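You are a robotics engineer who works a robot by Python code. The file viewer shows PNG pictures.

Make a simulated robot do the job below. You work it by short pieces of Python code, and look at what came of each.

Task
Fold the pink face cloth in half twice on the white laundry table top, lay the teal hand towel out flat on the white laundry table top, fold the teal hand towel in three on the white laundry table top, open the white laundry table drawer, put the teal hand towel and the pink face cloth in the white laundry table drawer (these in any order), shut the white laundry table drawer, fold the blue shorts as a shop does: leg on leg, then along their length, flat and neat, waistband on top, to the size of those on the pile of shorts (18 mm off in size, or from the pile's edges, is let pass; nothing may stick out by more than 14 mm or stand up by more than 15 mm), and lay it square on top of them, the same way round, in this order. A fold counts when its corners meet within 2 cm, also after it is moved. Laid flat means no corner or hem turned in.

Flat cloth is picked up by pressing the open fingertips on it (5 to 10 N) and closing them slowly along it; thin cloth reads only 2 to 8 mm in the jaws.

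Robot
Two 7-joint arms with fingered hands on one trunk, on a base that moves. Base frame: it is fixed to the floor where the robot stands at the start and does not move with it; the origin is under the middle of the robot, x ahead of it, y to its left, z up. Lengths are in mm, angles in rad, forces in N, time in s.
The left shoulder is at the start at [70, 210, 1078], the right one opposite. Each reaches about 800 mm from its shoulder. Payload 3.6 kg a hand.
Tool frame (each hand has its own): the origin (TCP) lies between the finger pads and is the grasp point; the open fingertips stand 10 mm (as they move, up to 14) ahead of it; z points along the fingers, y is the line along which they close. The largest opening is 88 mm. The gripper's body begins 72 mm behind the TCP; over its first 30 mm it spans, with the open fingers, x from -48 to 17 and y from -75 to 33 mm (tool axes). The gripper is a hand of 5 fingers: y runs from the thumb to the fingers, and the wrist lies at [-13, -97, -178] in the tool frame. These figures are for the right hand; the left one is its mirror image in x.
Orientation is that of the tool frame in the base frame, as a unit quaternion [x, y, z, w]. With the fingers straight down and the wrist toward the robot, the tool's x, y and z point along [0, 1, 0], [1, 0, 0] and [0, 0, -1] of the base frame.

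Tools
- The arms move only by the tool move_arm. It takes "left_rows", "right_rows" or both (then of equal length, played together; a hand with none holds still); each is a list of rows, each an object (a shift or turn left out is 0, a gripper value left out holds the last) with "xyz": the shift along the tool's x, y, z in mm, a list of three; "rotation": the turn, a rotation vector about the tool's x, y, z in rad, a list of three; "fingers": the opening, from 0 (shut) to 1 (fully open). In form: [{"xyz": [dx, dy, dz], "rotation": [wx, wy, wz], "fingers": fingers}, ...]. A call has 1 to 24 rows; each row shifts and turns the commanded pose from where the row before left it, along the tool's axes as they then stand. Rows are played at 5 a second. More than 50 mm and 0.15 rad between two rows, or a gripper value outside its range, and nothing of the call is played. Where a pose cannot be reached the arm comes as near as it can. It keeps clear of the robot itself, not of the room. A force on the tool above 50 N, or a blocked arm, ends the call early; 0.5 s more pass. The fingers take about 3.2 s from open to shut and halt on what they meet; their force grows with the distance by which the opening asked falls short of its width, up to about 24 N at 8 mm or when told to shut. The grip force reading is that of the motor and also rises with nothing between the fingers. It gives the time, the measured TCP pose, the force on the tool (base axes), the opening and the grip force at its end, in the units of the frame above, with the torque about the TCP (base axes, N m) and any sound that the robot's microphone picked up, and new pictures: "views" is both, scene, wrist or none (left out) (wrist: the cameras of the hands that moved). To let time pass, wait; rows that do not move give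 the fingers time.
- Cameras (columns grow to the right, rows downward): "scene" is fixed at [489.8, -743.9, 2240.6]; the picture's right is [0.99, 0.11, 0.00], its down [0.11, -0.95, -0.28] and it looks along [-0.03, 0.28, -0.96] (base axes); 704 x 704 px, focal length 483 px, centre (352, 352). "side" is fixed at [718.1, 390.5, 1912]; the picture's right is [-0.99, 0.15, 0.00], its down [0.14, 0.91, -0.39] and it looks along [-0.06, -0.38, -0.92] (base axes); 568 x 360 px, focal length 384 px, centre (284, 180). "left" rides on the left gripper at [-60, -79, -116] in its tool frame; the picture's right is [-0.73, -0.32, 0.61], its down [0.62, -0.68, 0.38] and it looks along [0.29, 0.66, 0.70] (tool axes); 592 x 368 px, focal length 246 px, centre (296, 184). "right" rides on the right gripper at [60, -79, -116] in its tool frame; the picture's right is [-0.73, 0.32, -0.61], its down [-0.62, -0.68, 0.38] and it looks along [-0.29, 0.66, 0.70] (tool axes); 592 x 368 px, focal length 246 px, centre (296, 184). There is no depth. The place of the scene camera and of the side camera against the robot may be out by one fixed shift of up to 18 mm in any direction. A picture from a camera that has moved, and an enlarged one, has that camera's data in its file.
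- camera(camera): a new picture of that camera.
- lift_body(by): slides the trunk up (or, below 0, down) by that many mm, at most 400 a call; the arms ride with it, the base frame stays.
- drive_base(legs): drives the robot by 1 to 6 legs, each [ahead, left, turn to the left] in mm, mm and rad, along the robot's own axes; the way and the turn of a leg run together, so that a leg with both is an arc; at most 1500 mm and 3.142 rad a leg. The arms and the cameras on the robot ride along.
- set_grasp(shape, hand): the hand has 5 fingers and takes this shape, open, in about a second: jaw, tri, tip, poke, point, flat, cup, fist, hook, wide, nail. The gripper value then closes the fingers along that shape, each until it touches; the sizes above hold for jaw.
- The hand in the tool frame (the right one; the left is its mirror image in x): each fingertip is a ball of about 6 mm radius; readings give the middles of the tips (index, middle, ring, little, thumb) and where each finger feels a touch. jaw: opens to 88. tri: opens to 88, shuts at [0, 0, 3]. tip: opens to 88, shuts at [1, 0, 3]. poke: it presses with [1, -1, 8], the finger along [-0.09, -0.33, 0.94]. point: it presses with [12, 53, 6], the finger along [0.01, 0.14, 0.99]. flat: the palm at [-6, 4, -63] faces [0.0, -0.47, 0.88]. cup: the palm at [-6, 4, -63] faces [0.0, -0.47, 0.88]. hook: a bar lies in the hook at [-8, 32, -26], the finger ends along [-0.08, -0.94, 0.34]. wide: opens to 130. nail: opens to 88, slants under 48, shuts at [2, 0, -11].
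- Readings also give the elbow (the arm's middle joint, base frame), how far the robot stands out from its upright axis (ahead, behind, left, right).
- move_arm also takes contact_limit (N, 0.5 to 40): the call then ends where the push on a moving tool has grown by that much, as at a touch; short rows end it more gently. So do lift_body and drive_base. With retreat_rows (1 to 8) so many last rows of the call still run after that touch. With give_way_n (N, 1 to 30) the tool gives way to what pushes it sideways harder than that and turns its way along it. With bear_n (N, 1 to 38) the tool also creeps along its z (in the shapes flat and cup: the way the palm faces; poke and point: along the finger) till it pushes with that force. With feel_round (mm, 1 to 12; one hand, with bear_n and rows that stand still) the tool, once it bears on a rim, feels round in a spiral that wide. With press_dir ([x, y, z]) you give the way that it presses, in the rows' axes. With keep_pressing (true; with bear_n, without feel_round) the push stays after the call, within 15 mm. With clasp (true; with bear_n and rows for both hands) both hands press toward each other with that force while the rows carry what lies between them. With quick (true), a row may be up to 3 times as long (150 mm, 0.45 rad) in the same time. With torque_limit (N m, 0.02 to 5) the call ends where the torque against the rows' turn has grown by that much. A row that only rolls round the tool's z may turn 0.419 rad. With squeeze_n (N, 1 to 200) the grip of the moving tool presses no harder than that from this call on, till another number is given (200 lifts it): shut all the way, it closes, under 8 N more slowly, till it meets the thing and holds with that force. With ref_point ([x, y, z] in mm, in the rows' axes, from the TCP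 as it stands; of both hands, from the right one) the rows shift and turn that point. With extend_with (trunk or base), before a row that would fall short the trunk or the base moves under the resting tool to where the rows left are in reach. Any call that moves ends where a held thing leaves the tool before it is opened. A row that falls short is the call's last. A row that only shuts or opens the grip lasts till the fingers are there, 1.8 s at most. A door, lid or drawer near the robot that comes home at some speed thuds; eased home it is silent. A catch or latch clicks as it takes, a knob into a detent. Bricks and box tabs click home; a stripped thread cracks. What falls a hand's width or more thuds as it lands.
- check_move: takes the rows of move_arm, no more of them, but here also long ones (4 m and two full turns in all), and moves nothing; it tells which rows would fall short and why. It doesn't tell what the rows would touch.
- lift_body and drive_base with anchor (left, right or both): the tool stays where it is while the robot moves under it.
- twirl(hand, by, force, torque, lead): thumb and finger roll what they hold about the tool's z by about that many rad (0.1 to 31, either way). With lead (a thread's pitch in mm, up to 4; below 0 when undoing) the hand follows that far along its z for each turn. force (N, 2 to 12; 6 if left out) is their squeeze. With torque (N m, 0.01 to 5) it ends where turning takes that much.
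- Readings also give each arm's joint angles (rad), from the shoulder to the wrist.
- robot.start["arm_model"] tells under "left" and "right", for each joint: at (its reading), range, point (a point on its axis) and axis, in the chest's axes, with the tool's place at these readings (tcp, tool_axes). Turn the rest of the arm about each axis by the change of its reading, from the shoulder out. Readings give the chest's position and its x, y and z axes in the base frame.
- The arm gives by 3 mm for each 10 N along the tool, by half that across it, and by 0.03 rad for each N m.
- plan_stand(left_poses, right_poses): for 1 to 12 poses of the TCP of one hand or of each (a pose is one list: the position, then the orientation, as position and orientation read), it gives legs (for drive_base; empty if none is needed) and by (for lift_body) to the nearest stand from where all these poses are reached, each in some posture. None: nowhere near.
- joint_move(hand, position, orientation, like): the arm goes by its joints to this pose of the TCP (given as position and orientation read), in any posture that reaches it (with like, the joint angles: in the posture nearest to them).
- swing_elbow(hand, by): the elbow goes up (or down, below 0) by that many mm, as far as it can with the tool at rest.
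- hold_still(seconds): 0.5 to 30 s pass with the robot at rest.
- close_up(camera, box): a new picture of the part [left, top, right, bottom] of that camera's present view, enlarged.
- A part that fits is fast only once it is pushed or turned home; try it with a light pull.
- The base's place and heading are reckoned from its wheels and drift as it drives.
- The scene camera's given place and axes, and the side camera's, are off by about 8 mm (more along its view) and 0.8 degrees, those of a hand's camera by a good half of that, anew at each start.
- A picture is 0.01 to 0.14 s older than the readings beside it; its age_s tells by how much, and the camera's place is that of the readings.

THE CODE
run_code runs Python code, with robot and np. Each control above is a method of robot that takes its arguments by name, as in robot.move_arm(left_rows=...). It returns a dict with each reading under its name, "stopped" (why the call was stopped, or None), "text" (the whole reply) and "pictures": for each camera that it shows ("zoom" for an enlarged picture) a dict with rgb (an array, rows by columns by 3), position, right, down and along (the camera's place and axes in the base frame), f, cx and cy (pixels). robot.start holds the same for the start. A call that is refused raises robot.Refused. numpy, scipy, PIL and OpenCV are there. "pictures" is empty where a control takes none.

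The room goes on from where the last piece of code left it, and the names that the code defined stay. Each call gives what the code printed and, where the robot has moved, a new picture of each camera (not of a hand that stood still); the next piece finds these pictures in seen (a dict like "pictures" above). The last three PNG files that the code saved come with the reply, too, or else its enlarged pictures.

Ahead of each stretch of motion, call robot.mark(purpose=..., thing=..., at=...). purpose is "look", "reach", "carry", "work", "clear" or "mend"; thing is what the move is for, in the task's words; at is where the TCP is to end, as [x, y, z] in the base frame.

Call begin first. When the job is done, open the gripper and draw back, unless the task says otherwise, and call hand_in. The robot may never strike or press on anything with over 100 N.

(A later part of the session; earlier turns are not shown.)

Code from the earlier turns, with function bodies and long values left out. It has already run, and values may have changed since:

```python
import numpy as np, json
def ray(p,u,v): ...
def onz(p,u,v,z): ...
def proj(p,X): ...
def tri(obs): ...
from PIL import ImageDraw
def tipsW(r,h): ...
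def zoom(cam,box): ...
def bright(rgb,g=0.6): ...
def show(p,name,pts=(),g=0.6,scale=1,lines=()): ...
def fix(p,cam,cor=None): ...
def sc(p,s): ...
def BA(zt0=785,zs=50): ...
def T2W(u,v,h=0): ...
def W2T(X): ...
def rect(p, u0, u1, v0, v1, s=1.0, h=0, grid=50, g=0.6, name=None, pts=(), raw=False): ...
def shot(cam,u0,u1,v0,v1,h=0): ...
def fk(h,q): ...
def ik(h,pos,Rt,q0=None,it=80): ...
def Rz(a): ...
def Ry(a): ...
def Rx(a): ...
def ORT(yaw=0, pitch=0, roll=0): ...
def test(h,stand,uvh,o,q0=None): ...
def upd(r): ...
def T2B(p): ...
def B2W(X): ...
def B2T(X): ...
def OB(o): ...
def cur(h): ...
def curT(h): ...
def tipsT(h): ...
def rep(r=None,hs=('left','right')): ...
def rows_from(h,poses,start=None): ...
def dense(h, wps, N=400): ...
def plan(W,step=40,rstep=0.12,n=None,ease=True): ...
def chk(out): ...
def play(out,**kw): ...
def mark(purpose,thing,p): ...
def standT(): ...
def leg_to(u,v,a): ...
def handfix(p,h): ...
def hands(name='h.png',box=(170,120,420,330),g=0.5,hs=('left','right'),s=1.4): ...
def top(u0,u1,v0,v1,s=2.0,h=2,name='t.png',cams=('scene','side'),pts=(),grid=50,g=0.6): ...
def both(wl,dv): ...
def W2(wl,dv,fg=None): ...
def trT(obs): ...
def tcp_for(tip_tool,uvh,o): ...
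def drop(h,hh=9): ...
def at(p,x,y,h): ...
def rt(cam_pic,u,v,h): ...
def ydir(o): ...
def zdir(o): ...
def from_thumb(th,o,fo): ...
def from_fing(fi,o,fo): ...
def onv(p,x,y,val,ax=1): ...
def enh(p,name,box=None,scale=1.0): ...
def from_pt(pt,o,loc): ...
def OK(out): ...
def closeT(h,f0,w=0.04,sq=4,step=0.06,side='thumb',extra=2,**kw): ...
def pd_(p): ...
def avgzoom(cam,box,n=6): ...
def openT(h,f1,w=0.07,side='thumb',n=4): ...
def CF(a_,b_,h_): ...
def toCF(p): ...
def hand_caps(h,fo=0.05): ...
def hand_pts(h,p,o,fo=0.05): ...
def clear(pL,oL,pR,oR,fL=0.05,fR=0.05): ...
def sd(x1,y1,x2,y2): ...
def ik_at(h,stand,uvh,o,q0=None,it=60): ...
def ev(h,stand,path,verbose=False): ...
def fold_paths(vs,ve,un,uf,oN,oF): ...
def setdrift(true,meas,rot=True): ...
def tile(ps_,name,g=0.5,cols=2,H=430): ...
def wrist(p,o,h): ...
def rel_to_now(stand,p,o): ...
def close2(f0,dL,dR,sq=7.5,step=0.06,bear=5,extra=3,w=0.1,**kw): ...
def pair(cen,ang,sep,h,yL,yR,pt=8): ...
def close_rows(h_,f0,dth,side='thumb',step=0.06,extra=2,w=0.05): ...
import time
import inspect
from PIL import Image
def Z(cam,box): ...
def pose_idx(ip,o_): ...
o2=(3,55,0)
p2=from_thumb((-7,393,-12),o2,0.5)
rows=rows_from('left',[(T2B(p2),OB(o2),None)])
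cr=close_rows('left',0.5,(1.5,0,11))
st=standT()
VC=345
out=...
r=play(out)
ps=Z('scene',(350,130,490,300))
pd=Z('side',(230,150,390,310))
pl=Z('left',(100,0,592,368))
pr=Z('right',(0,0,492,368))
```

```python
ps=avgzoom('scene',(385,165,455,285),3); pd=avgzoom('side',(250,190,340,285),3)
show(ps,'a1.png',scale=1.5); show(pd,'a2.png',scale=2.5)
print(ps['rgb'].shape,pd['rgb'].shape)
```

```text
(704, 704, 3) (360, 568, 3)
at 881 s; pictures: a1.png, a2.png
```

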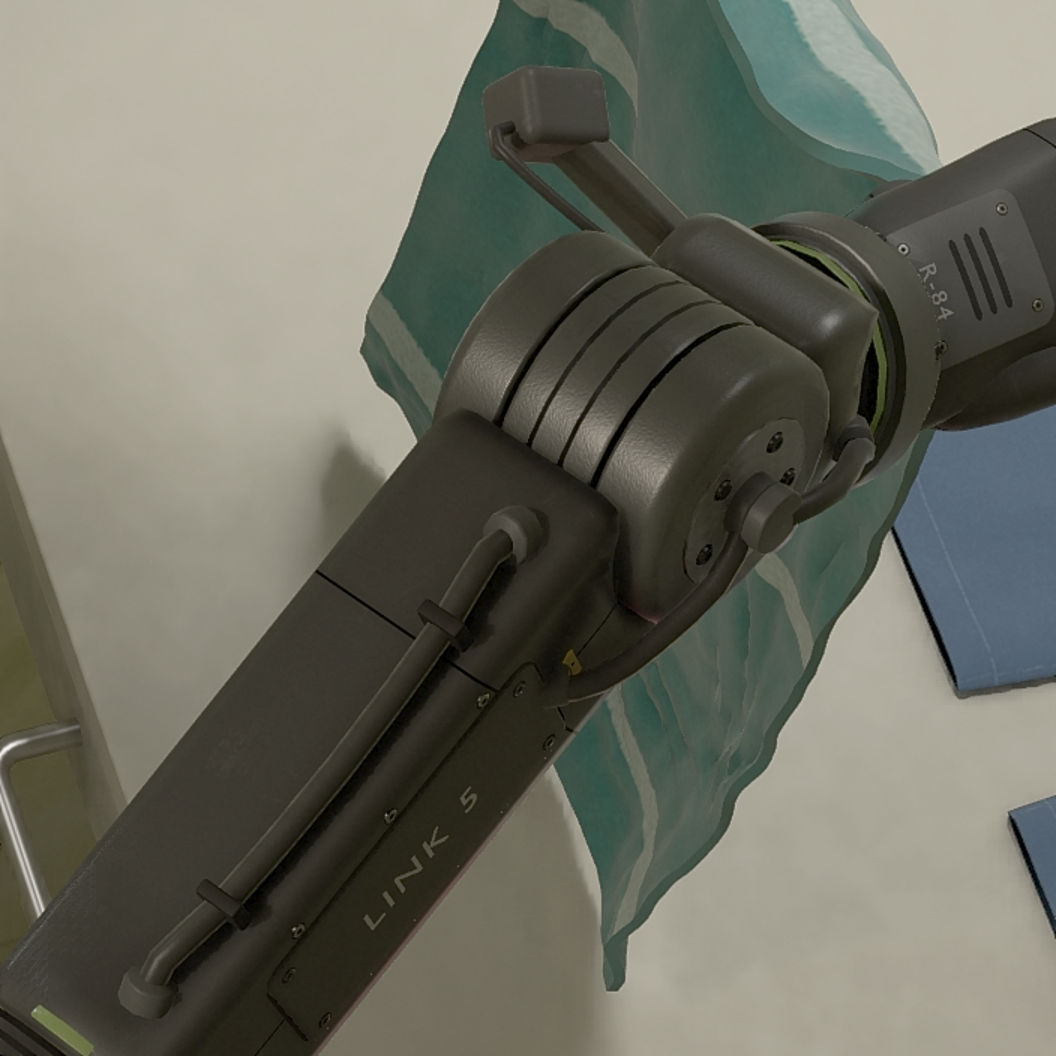

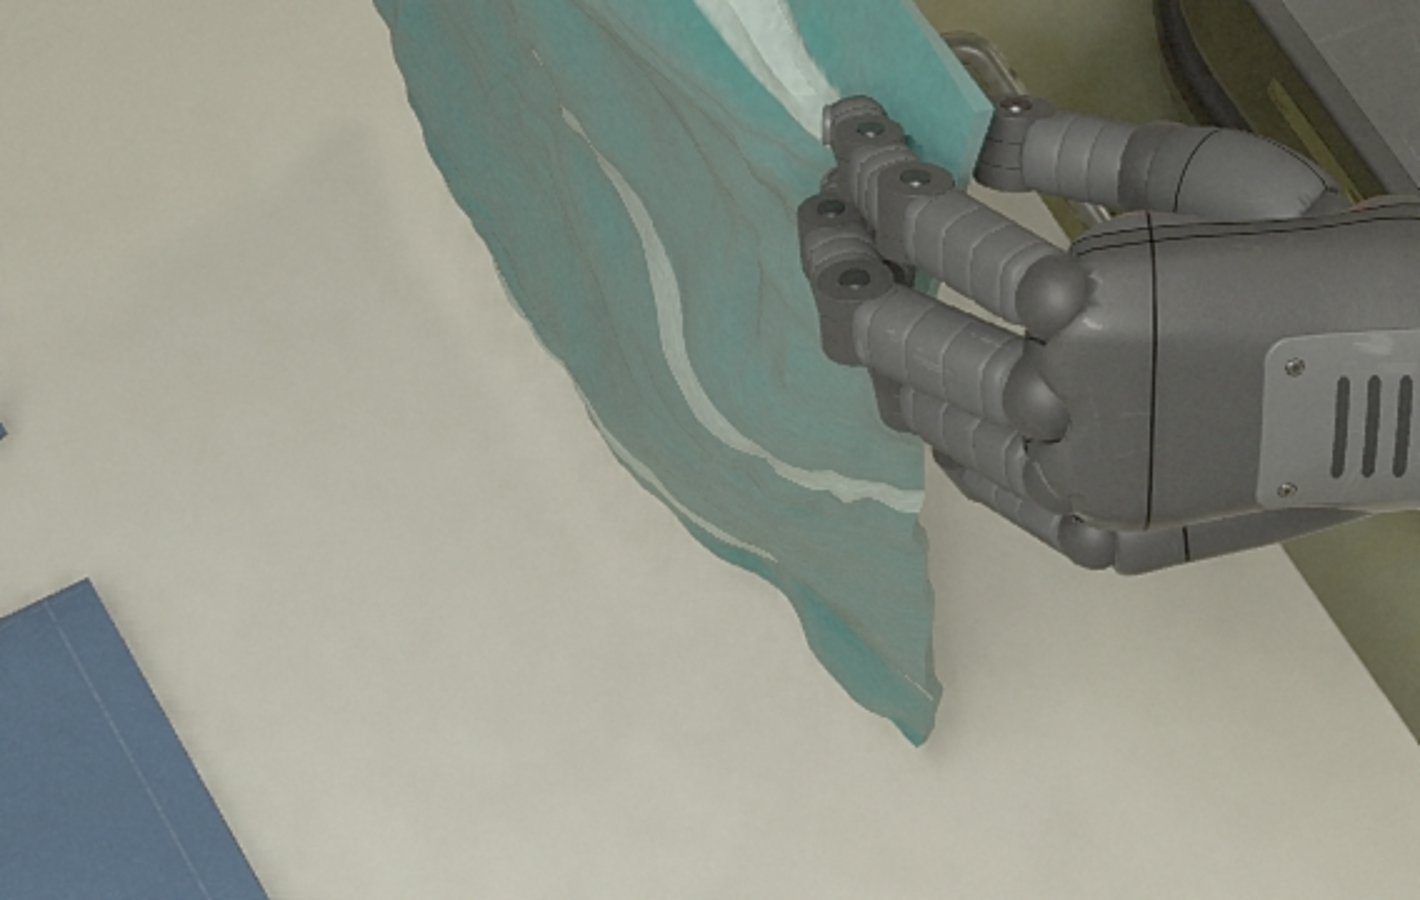

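```python
print('B',trT([(ps,361/1.5,350/1.5),(pd,919/2.5,745/2.5)]))
print('stripe3',trT([(ps,373/1.5,303/1.5),(pd,937/2.5,698/2.5)]))
for hh in (25,35,45): print('D',at(ps,612/1.5,989/1.5,hh))
pl=Z('left',(220,150,592,368)); pr=Z('right',(0,100,372,318))
p5=Z('side',(225,85,285,140))
tile([pl,pr,p5],'a3.png',H=560)
```

```text
B (array([137.3, 507.8,  39.9]), [1.9, 1.9])
stripe3 (array([133.7, 502.8,  80.4]), [0.2, 0.2])
D [145.5 236.4  25. ]
D [142.3 232.5  35. ]
D [139.1 228.6  45. ]
at 881 s; pictures: a3.png
```

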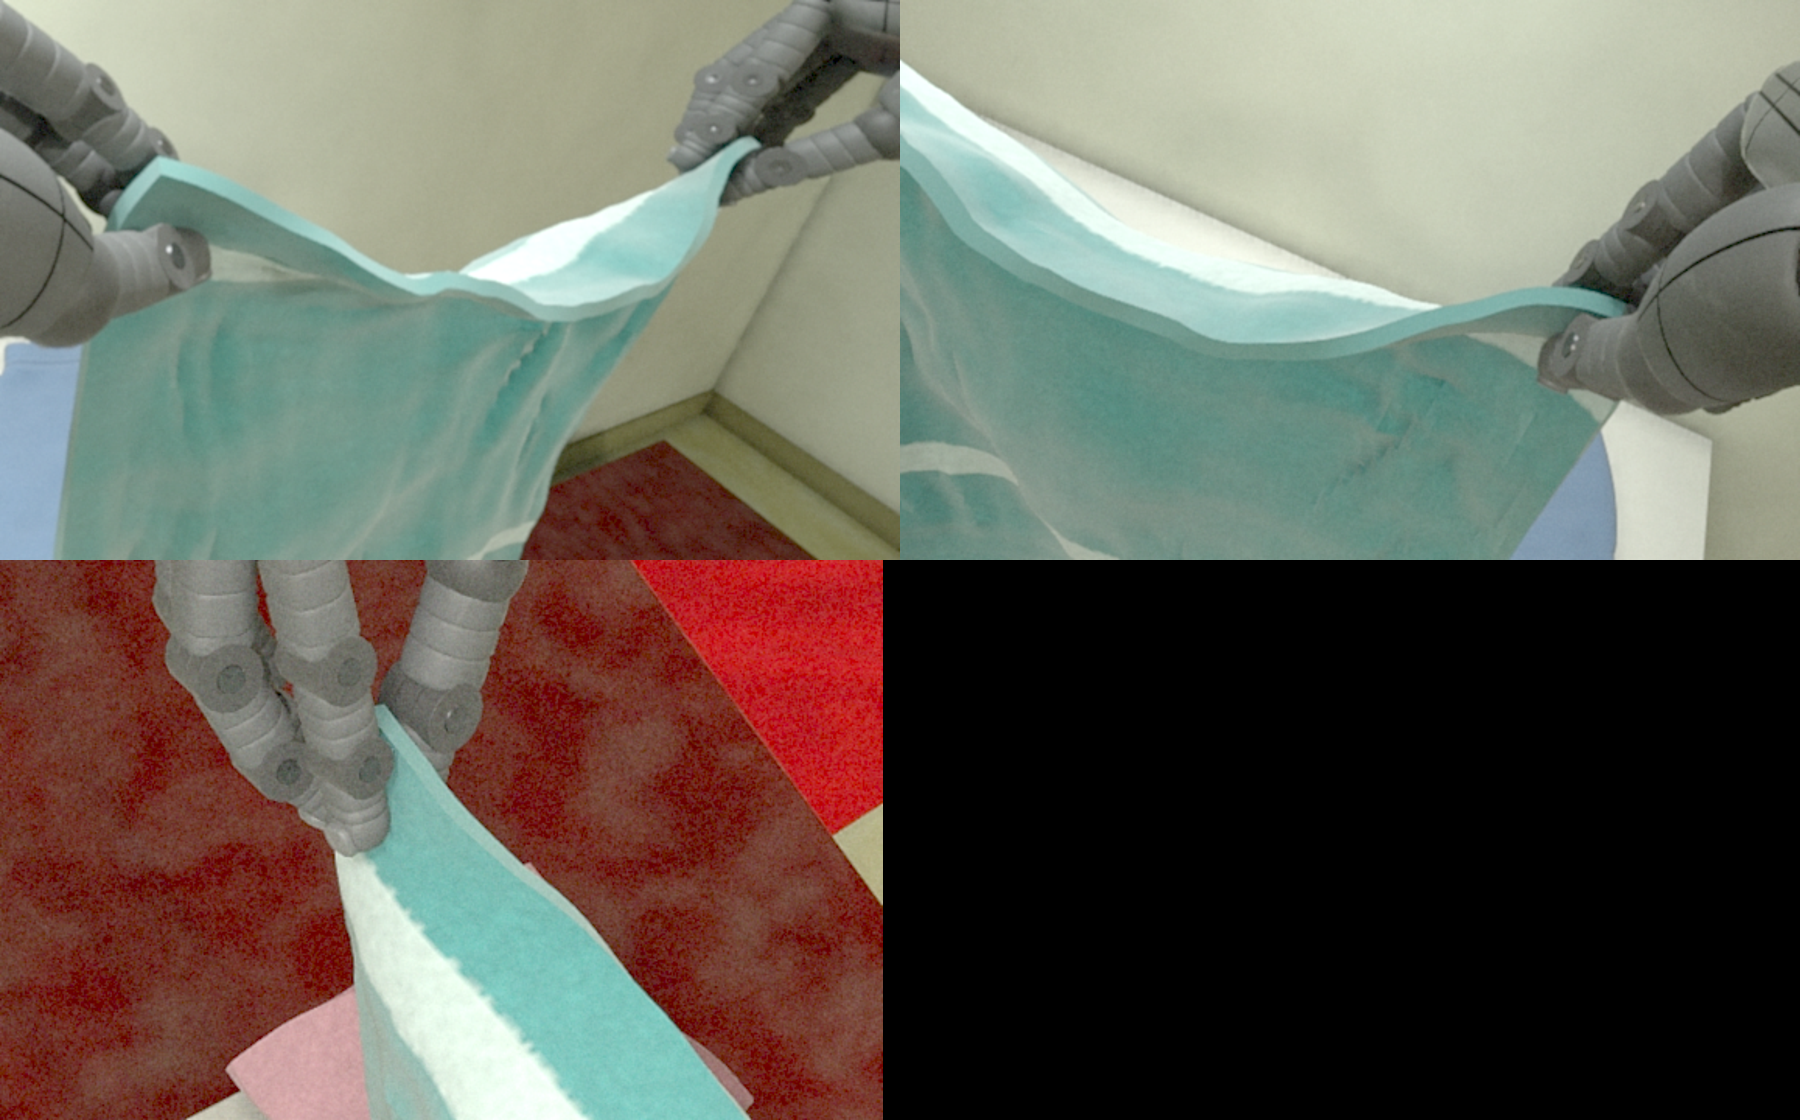

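```python
out=plan({'left':[((168,VC+123,461),(0,20,-57),None)],'right':[((168,VC-123,472),(0,20,25),None)]},step=10)
if OK(out):
    r=play(out); rep(r); robot.hold_still(seconds=0.8)
    ps=avgzoom('scene',(385,170,455,290),2); pd=avgzoom('side',(245,180,340,290),2)
    show(ps,'a1.png',scale=1.5); show(pd,'a2.png',scale=2.5)
    pl=Z('left',(220,150,592,368)); pr=Z('right',(0,100,372,318)); tile([pl,pr],'a3.png',H=500)
```

```text
5 rows: every row is in reach
left fingertips at the last pose, as now bent (base frame): [[647.0, 182.0, 1244.0], [649.0, 190.0, 1235.0], [644.0, 199.0, 1223.0], [641.0, 215.0, 1219.0], [636.0, 180.0, 1237.0]]
right fingertips at the last pose, as now bent (base frame): [[738.0, -35.0, 1252.0], [743.0, -48.0, 1245.0], [747.0, -61.0, 1241.0], [752.0, -76.0, 1246.0], [728.0, -45.0, 1244.0]]
left T [167.9 468.3 460.3] o [  0.  20. -57.] F [1.7, 1.1, 1.6] w 3.6 g 6.1 q [ 1.61  0.57 -0.78  1.12  1.58 -0.98  0.63]
right T [167.3 222.3 471.8] o [ 0.2 20.1 25.2] F [0.2, 1.0, -0.3] w 0.0 g 5.9 q [ 2.33  0.45 -1.98  1.04  1.99 -0.8   0.67]
t 882.1 chest z 1074.6
at 883 s; pictures: scene, right, left, side, a1.png, a2.png, a3.png
```

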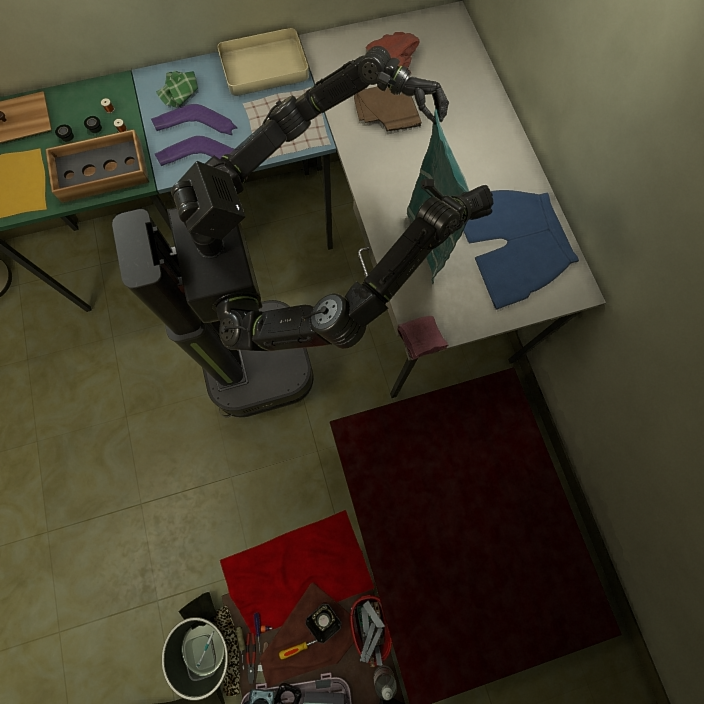

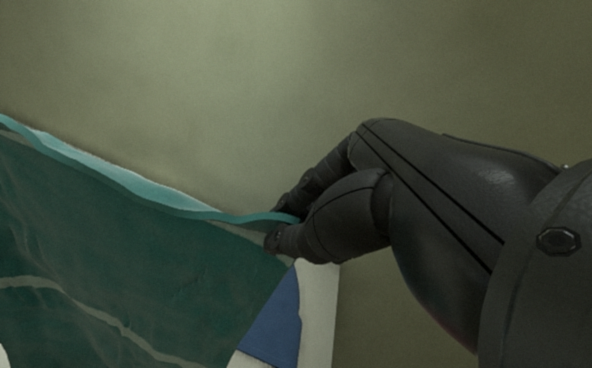

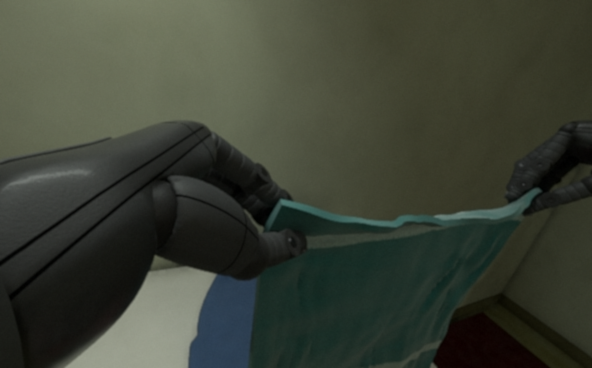

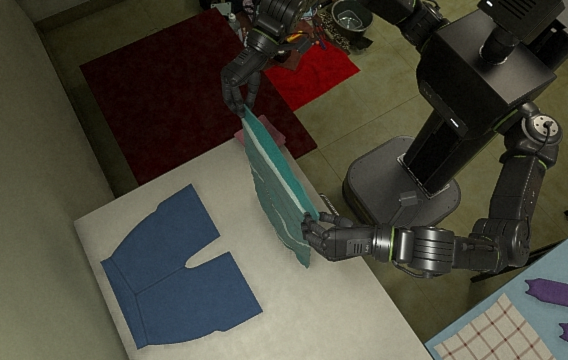

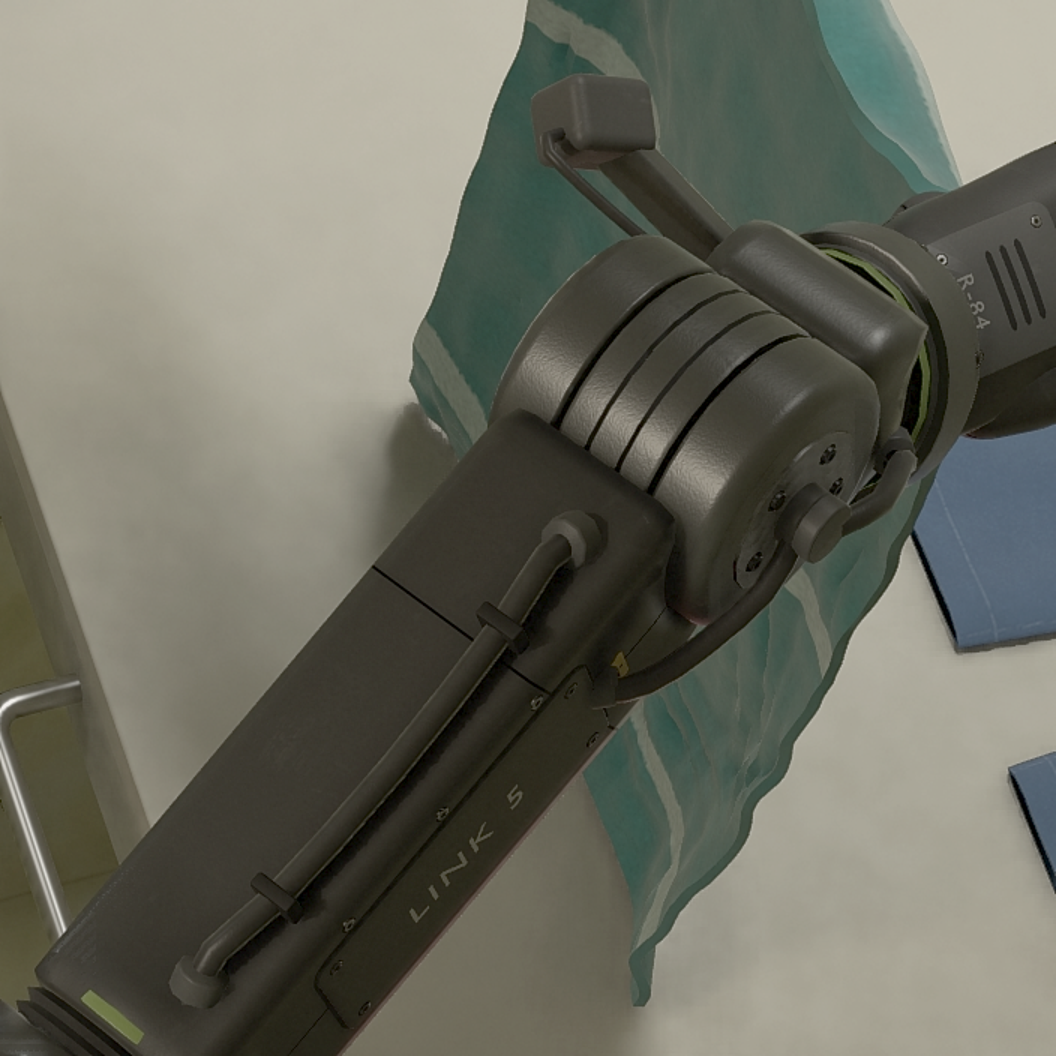

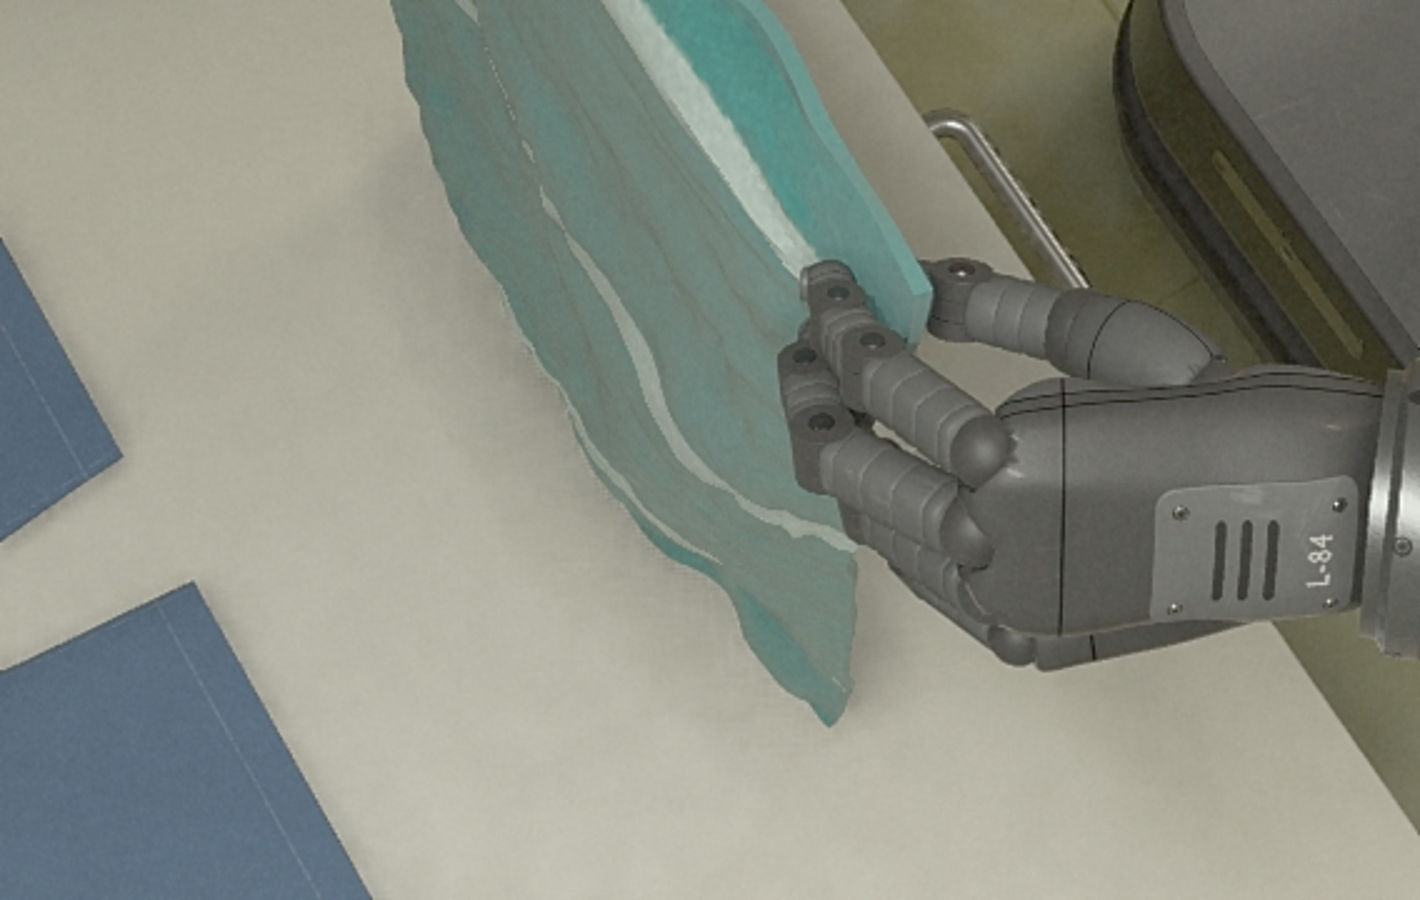

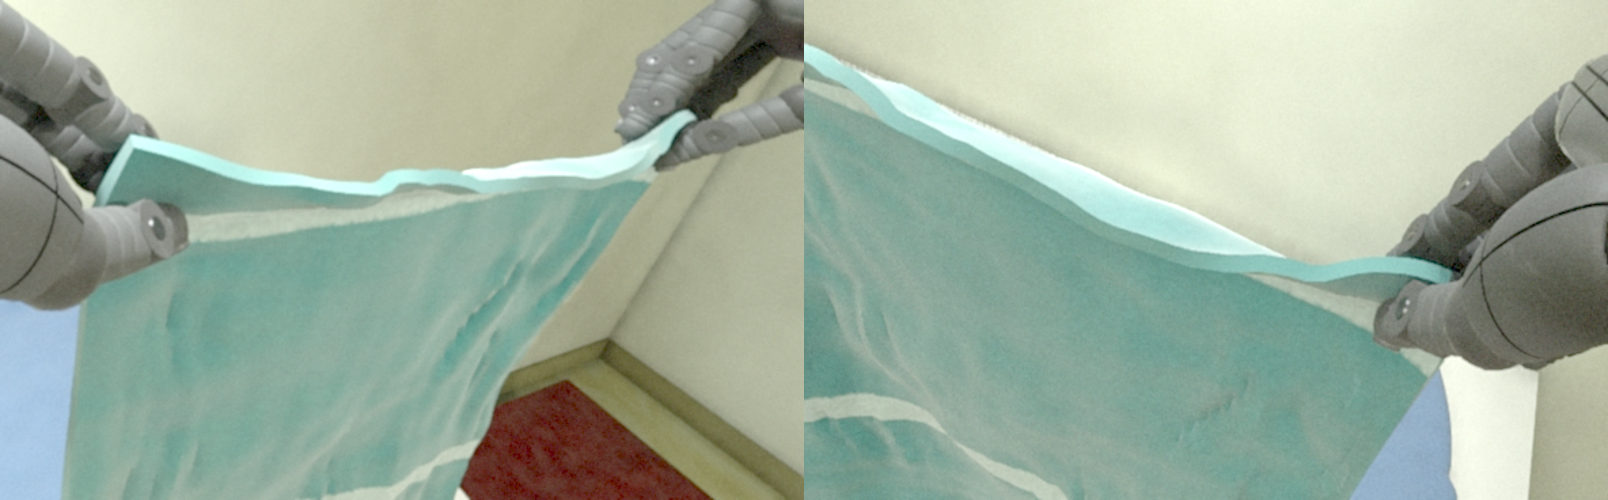

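```python
print('B',trT([(ps,411/1.5,380/1.5),(pd,830/2.5,726/2.5)]))
print('stripe3',trT([(ps,421/1.5,332/1.5),(pd,850/2.5,686/2.5)]))
print('stripe2',trT([(ps,527/1.5,10/1.5),(pd,857/2.5,548/2.5)]))
for hh in (5,15,25): print('D',at(ps,641/1.5,1004/1.5,hh))
print('Atop',trT([(pd,930/2.5,292/2.5),(pl,132*pl['rgb'].shape[0]/500,137*pl['rgb'].shape[0]/500)]))
print(tipsT('left').round(),tipsT('right').round())
```

```text
B (array([156.1, 490. ,   7.8]), [2.1, 2.1])
stripe3 (array([150.9, 486.1,  50. ]), [0.1, 0.1])
stripe2 (array([158.8, 479.5, 246.9]), [0.5, 0.5])
D [154.4 218.6   5. ]
D [151.2 214.8  15. ]
D [148.  211.1  25. ]
Atop (array([158.8, 481.3, 486.4]), [0.3, 0.3])
[[173. 464. 464.]
 [177. 471. 453.]
 [177. 481. 443.]
 [179. 497. 438.]
 [162. 467. 457.]] [[172. 229. 472.]
 [172. 215. 465.]
 [170. 202. 461.]
 [169. 185. 466.]
 [159. 223. 464.]]
at 883 s; pictures: none, as the robot has not moved
```

```python
def sim2d(path,Lc=453.,ell=24.,mu=0.45,muc=0.45,ds=10.,speed=120.,X0=None,edge=2.,thick=4.5,snap=None,floor=2.,dt=2.5e-4,settle=0.4):
    # path: list of (u,h,pitch deg) of the pinch; chain node 0 = hem, last = pinch
    N_=int(round(Lc/ds)); d0=Lc/N_; g_=9810.; m_=d0; EA=480*g_/0.008; Bb=ell**3*g_
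    path=np.array(path,float)
    X=np.c_[np.full(N_+1,path[0,0]),path[0,1]-Lc+np.arange(N_+1)*d0] if X0 is None else X0.copy()
    if X0 is None: X[:4,0]+=[3,1.7,.8,.2]
    V=np.zeros_like(X); seg=np.linalg.norm(np.diff(path[:,:2],axis=0),axis=1); cs=np.r_[0,np.cumsum(np.maximum(seg,1e-3))]/speed
    Tt=cs[-1]+settle; snaps=[]; kk=0; pairs=None; kc=m_*g_/0.03
    for it in range(int(Tt/dt)):
        t_=it*dt
        if it%8==0:
            pu,ph,pp=[np.interp(t_,cs,path[:,j]) for j in range(3)]; pp=np.radians(pp)
        D_=np.diff(X,axis=0); l_=np.hypot(D_[:,0],D_[:,1]); T_=D_/l_[:,None]; Nn=np.c_[-T_[:,1],T_[:,0]]
        Fo=np.zeros_like(X); Fo[:,1]-=m_*g_
        fs=(EA*(l_/d0-1))[:,None]*T_
        an=np.arctan2(T_[:-1,0]*T_[1:,1]-T_[:-1,1]*T_[1:,0],(T_[:-1]*T_[1:]).sum(1))
        Mo=np.r_[0,Bb*an/d0,0]
        tg=np.array([-np.sin(pp),np.cos(pp)]); Mo[-1]=Bb*np.arctan2(T_[-1,0]*tg[1]-T_[-1,1]*tg[0],T_[-1]@tg)/d0
        sh=((Mo[1:]-Mo[:-1])/l_)[:,None]*Nn
        Fo[:-1]+=fs-sh; Fo[1:]+=-fs+sh
        if it%40==0:
            Dm=np.linalg.norm(X[:,None]-(X[:-1]+X[1:])[None]/2,axis=2); I_,J_=np.nonzero(Dm<d0*0.5+thick+3); kp=(I_-J_>3)|(J_-I_>2); I_,J_=I_[kp],J_[kp]
        if len(I_):
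            w_=((X[I_]-X[J_])*T_[J_]).sum(1)/l_[J_]; dn=((X[I_]-X[J_])*Nn[J_]).sum(1); ok=(w_>=0)&(w_<=1)&(abs(dn)<thick)
            if ok.any():
                i_,j_,w1,dn=I_[ok],J_[ok],w_[ok],dn[ok]; fn_=kc*0.3*(thick-abs(dn))
                vt=((V[i_]-V[j_]*(1-w1)[:,None]-V[j_+1]*w1[:,None])*T_[j_]).sum(1)
                ft=-np.clip(vt*m_/dt*0.2,-muc*fn_,muc*fn_)
                ff=(fn_*np.sign(dn))[:,None]*Nn[j_]+ft[:,None]*T_[j_]
                np.add.at(Fo,i_,ff); np.add.at(Fo,j_,-ff*(1-w1)[:,None]); np.add.at(Fo,j_+1,-ff*w1[:,None])
        V+=dt*(Fo/m_-6*V); V[1:-1]+=0.02*(V[:-2]+V[2:]-2*V[1:-1])
        z0=floor+thick/2; ct=(X[:,1]+dt*V[:,1]<z0)&(X[:,0]>edge-2)&(X[:,1]>z0-4)
        if ct.any():
            dv=(z0-X[ct,1])/dt-V[ct,1]; dv=np.minimum(dv,-V[ct,1]+20); V[ct,1]+=dv; V[ct,0]-=np.clip(V[ct,0],-mu*abs(dv),mu*abs(dv))
        X+=dt*V; X[-1]=(pu,ph); V[-1]=0
        while kk<len(cs) and t_>=cs[kk]: snaps.append(X.copy()); kk+=1
    snaps.append(X.copy()); return snaps,d0
def draw2d(snaps,name,box=(-60,220,-30,150),s=5):
    im=Image.new('RGB',(int((box[1]-box[0])*s),int((box[3]-box[2])*s)),'white'); d=ImageDraw.Draw(im)
    P_=lambda x:((x[0]-box[0])*s,(box[3]-x[1])*s)
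    d.rectangle([P_((2,2)),P_((box[1],-23))],fill=(220,220,220))
    for u_ in range(box[0],box[1],20): d.line([P_((u_,box[2])),P_((u_,box[3]))],fill=(235,235,200)); d.text(P_((u_,box[2]+4)),str(u_),fill=(0,0,0))
    for j,X in enumerate(snaps):
        col=tuple(int(255*x) for x in __import__('colorsys').hsv_to_rgb(j/len(snaps)*0.8,1,0.8)); d.line([P_(x) for x in X],fill=col,width=2)
    im.save(name)
def apex(X,d0):
    i1=np.argmin(X[:26,0]); i2=22+np.argmax(X[22:41,0]); return 'hem %.0f apex1 u %.0f s %.0f h %.0f | apex2 u %.0f s %.0f'%(X[0,0],X[i1,0],i1*d0,X[i1,1],X[i2,0],i2*d0)
t0=time.time()
pth=[(160,460,15),(140,447,15),(115,432,15),(75,400,15),(30,362,15),(-15,318,15),(-15,298,15),(10,274,15),(50,238,15),(90,198,15)]
sn,d0=sim2d(pth); draw2d(sn,'a1.png'); print(time.time()-t0)
for X in sn: print(apex(X,d0))
```

```text
0.9792220592498779
hem 163 apex1 u 160 s 50 h 57 | apex2 u 160 s 221
hem 160 apex1 u 139 s 40 h 36 | apex2 u 158 s 221
hem 163 apex1 u 121 s 70 h 49 | apex2 u 125 s 221
hem 164 apex1 u 85 s 252 h 198 | apex2 u 86 s 221
hem 164 apex1 u 42 s 252 h 160 | apex2 u 43 s 221
hem 163 apex1 u -2 s 252 h 117 | apex2 u 0 s 221
hem 162 apex1 u -16 s 232 h 76 | apex2 u -14 s 403
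hem 163 apex1 u -28 s 211 h 36 | apex2 u 6 s 403
hem 168 apex1 u -31 s 211 h 14 | apex2 u 42 s 403
hem 174 apex1 u -18 s 211 h -11 | apex2 u 79 s 403
hem 174 apex1 u -16 s 211 h -11 | apex2 u 80 s 403
at 883 s; pictures: a1.png
```

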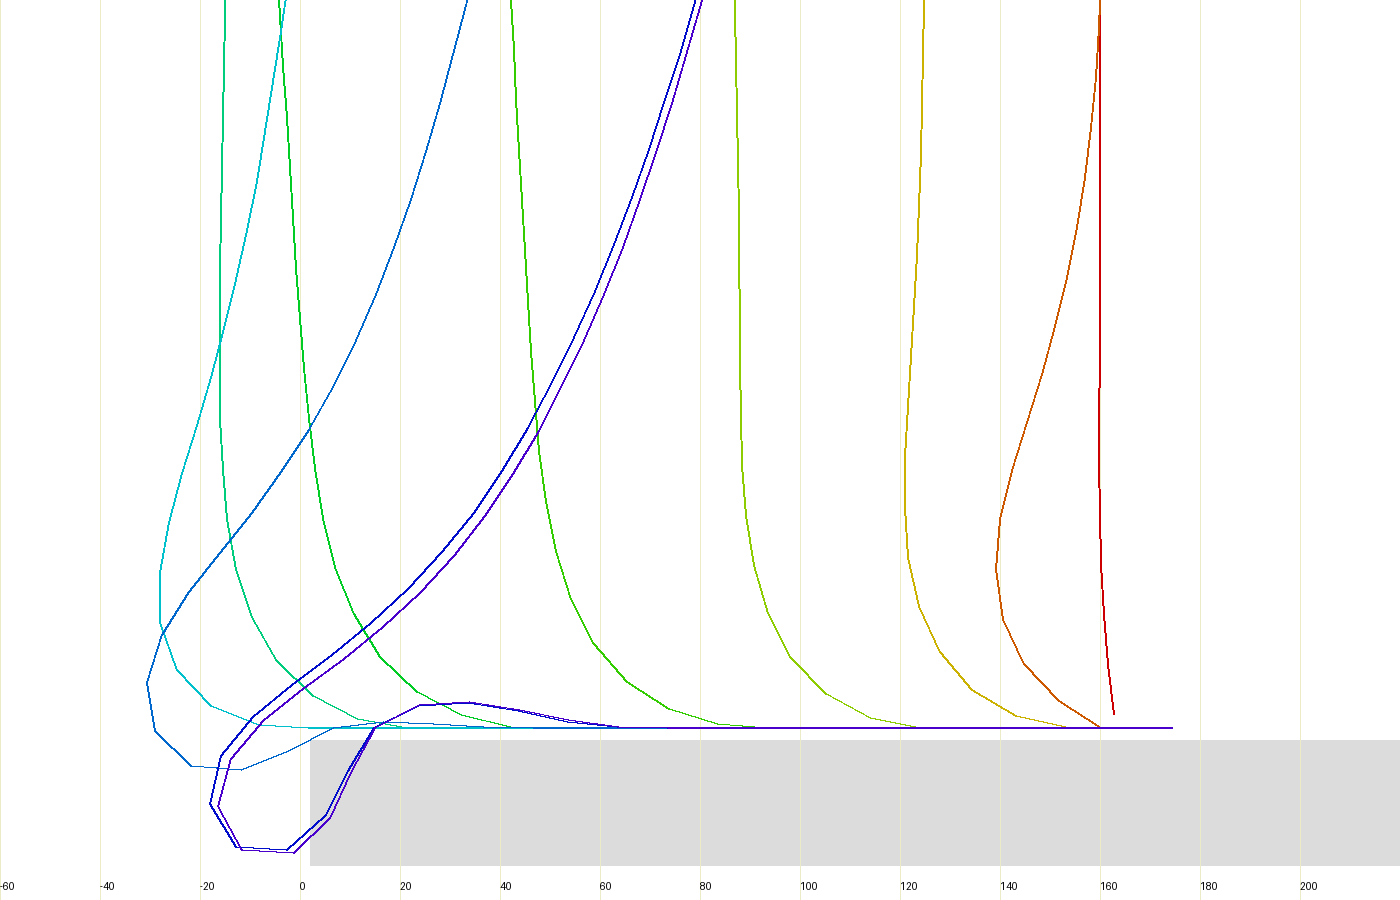

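```python
def loopinfo(X,d0):
    from scipy.interpolate import CubicSpline
    s_=np.arange(len(X))*d0; cs=CubicSpline(s_,X); ss=np.arange(0,s_[-1],1.); Y=cs(ss)
    i1=100+np.argmin(Y[100:220,0]); i2=260+np.argmax(Y[260:390,0])
    return 'hem %.0f | apex1 u %.0f s %d h %.0f | apex2 u %.0f s %d h %.0f | s160 %s s320 %s'%(X[0,0],Y[i1,0],i1,Y[i1,1],Y[i2,0],i2,Y[i2,1],Y[160].round(),Y[320].round())
for ell in (18,24,30):
  for mu in (0.3,0.6):
    for ur,K in ((0,316),(0,326)):
        pth=[(130,460,15),(110,447,15),(85,432,15),(45,392,15),(ur,346,15),(ur,K-15,15),(40,K-58,15),(90,K-108,15),(135,K-153,15)]
        sn,d0=sim2d(pth,ell=ell,mu=mu,muc=mu,speed=70); print(ell,mu,ur,K,loopinfo(sn[-1],d0))
        if ell==24 and mu==0.6: draw2d(sn,'a%d.png'%(1+(K==326)))
```

```text
18 0.3 0 316 hem 146 | apex1 u -10 s 184 h -18 | apex2 u 125 s 389 h 100 | s160 [  7. -24.] s320 [102.  35.]
18 0.3 0 326 hem 146 | apex1 u -9 s 184 h -18 | apex2 u 123 s 389 h 110 | s160 [  8. -24.] s320 [99. 45.]
18 0.6 0 316 hem 132 | apex1 u -19 s 194 h -26 | apex2 u 113 s 389 h 103 | s160 [  1. -25.] s320 [76. 45.]
18 0.6 0 326 hem 131 | apex1 u -14 s 174 h -18 | apex2 u 125 s 389 h 110 | s160 [ -6. -28.] s320 [104.  44.]
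24 0.3 0 316 hem 160 | apex1 u -13 s 201 h -19 | apex2 u 118 s 389 h 101 | s160 [ 13. -13.] s320 [84. 41.]
24 0.3 0 326 hem 160 | apex1 u -12 s 195 h -15 | apex2 u 120 s 389 h 111 | s160 [ 12. -13.] s320 [90. 49.]
24 0.6 0 316 hem 136 | apex1 u -21 s 198 h -25 | apex2 u 112 s 389 h 103 | s160 [  3. -24.] s320 [73. 47.]
24 0.6 0 326 hem 136 | apex1 u -22 s 191 h -22 | apex2 u 114 s 389 h 112 | s160 [ -1. -24.] s320 [78. 54.]
30 0.3 0 316 hem 182 | apex1 u -6 s 211 h -12 | apex2 u 119 s 389 h 101 | s160 [27. -3.] s320 [84. 42.]
30 0.3 0 326 hem 171 | apex1 u 4 s 174 h 18 | apex2 u 135 s 389 h 109 | s160 [11.  7.] s320 [124.  41.]
30 0.6 0 316 hem 141 | apex1 u -22 s 199 h -24 | apex2 u 113 s 389 h 103 | s160 [  5. -24.] s320 [72. 48.]
30 0.6 0 326 hem 139 | apex1 u -24 s 192 h -18 | apex2 u 115 s 389 h 112 | s160 [ -0. -23.] s320 [78. 54.]
at 883 s; pictures: a1.png, a2.png
```

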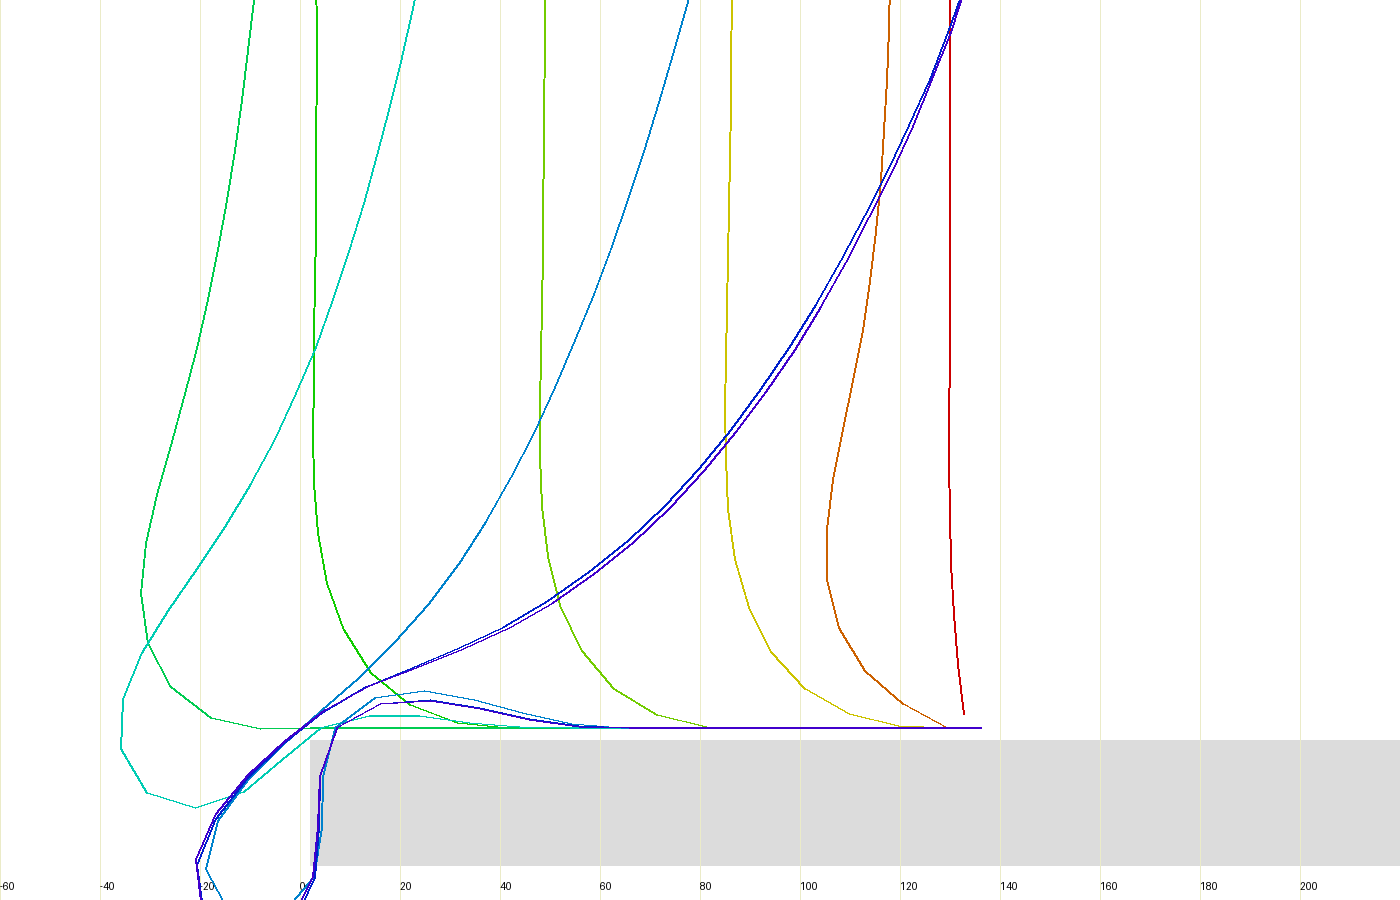

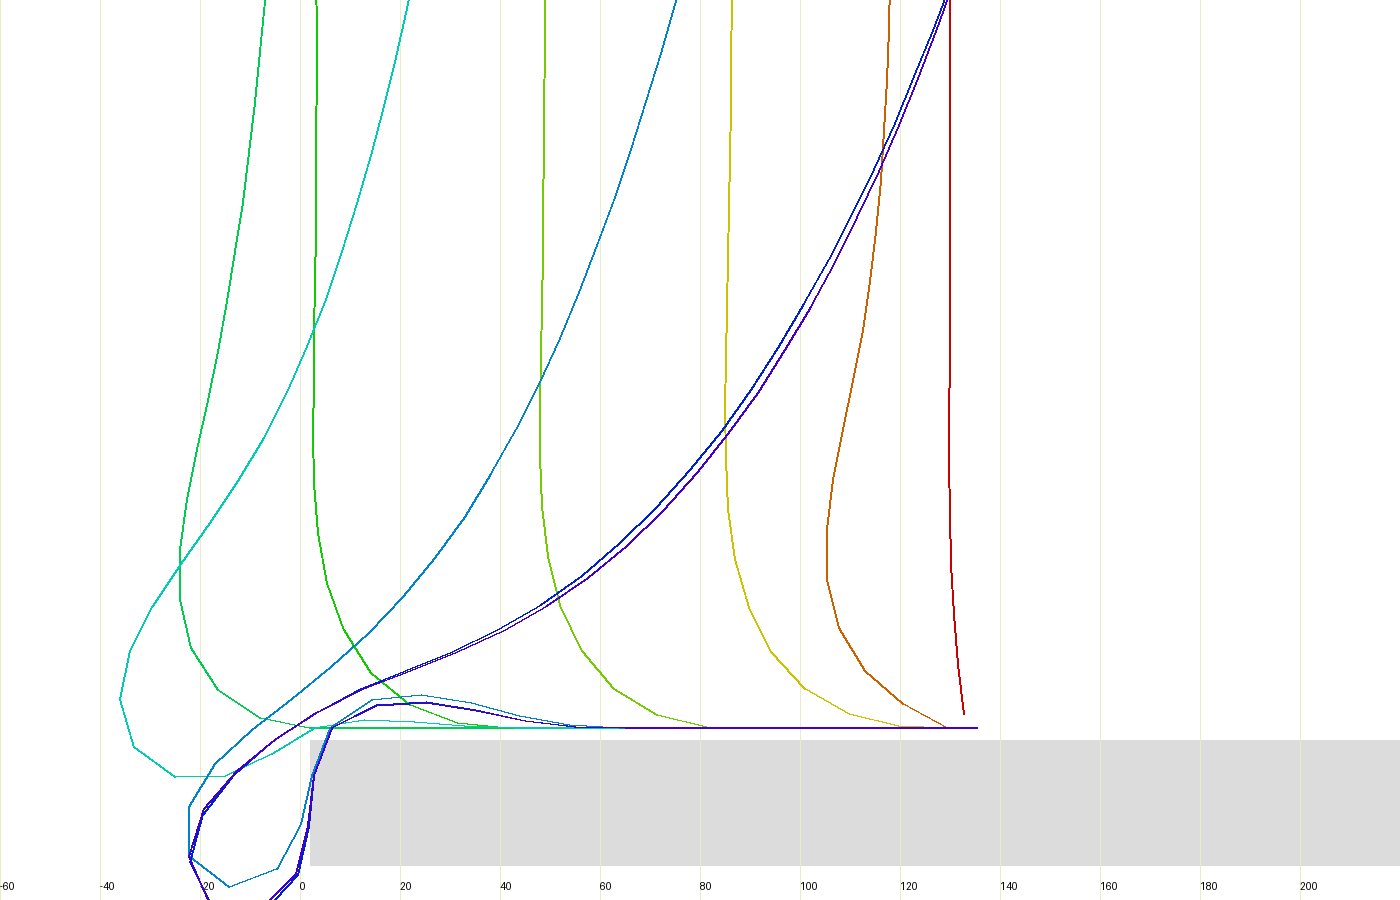

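```python
src=inspect.getsource(sim2d)
old=src[src.index("        z0=floor+thick/2"):src.index("        X+=dt*V;")]
new='''        Y=X+dt*V; Qp=np.c_[np.maximum(Y[:,0],edge+4),np.minimum(Y[:,1],floor-4)]; dd=Y-Qp; dl=np.hypot(dd[:,0],dd[:,1]); ct=dl<4+thick/2
        if ct.any():
            nn=dd[ct]/np.maximum(dl[ct],1e-6)[:,None]; tt_=np.c_[nn[:,1],-nn[:,0]]; vn=(V[ct]*nn).sum(1)
            dv=np.maximum(np.minimum((4+thick/2-dl[ct])/dt,-vn+20),0); vt=(V[ct]*tt_).sum(1)
            V[ct]+=dv[:,None]*nn-np.clip(vt,-mu*dv,mu*dv)[:,None]*tt_
'''
exec(src.replace(old,new).replace('ds=10.','ds=7.').replace('dt=2.5e-4','dt=1.6e-4'))
for ell in (20,27):
  for mu in (0.35,0.6):
    for ur,K in ((25,335),(25,345),(35,352)):
        pth=[(136,460,15),(116,447,15),(91,432,15),(51,392,15),(ur,341+ur,15),(ur+5,K-15,15),(55,K-55,15),(95,K-103,15),(135,K-155,15)]
        sn,d0=sim2d(pth,ell=ell,mu=mu,muc=mu,speed=70); print(ell,mu,ur,K,loopinfo(sn[-1],d0))
        if ell==27 and mu==0.6 and ur==25: draw2d(sn,'a%d.png'%(1+(K==345)))
```

```text
20 0.35 25 335 hem 136 | apex1 u -23 s 180 h -15 | apex2 u 119 s 389 h 118 | s160 [ -8. -21.] s320 [90. 55.]
20 0.35 25 345 hem 136 | apex1 u -22 s 173 h -9 | apex2 u 121 s 389 h 127 | s160 [-13. -17.] s320 [96. 63.]
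20 0.35 35 352 hem 136 | apex1 u -18 s 159 h 7 | apex2 u 126 s 389 h 133 | s160 [-18.   8.] s320 [109.  67.]
20 0.6 25 335 hem 134 | apex1 u -24 s 177 h -13 | apex2 u 120 s 389 h 118 | s160 [-12. -21.] s320 [92. 55.]
20 0.6 25 345 hem 134 | apex1 u -23 s 168 h -5 | apex2 u 122 s 389 h 127 | s160 [-19. -12.] s320 [99. 62.]
20 0.6 35 352 hem 134 | apex1 u -16 s 155 h 8 | apex2 u 128 s 389 h 133 | s160 [-15.  13.] s320 [113.  66.]
27 0.35 25 335 hem 136 | apex1 u -29 s 180 h -7 | apex2 u 119 s 389 h 118 | s160 [-14. -16.] s320 [88. 57.]
27 0.35 25 345 hem 136 | apex1 u -13 s 155 h 16 | apex2 u 130 s 389 h 126 | s160 [-11.  21.] s320 [117.  58.]
27 0.35 35 352 hem 136 | apex1 u -4 s 146 h 16 | apex2 u 134 s 389 h 133 | s160 [ 3. 27.] s320 [127.  64.]
27 0.6 25 335 hem 135 | apex1 u -30 s 178 h -6 | apex2 u 120 s 389 h 118 | s160 [-17. -15.] s320 [89. 56.]
27 0.6 25 345 hem 135 | apex1 u -12 s 154 h 17 | apex2 u 132 s 389 h 126 | s160 [-10.  22.] s320 [119.  58.]
27 0.6 35 352 hem 135 | apex1 u -6 s 148 h 17 | apex2 u 133 s 389 h 133 | s160 [-0. 27.] s320 [124.  64.]
at 883 s; pictures: a1.png, a2.png
```

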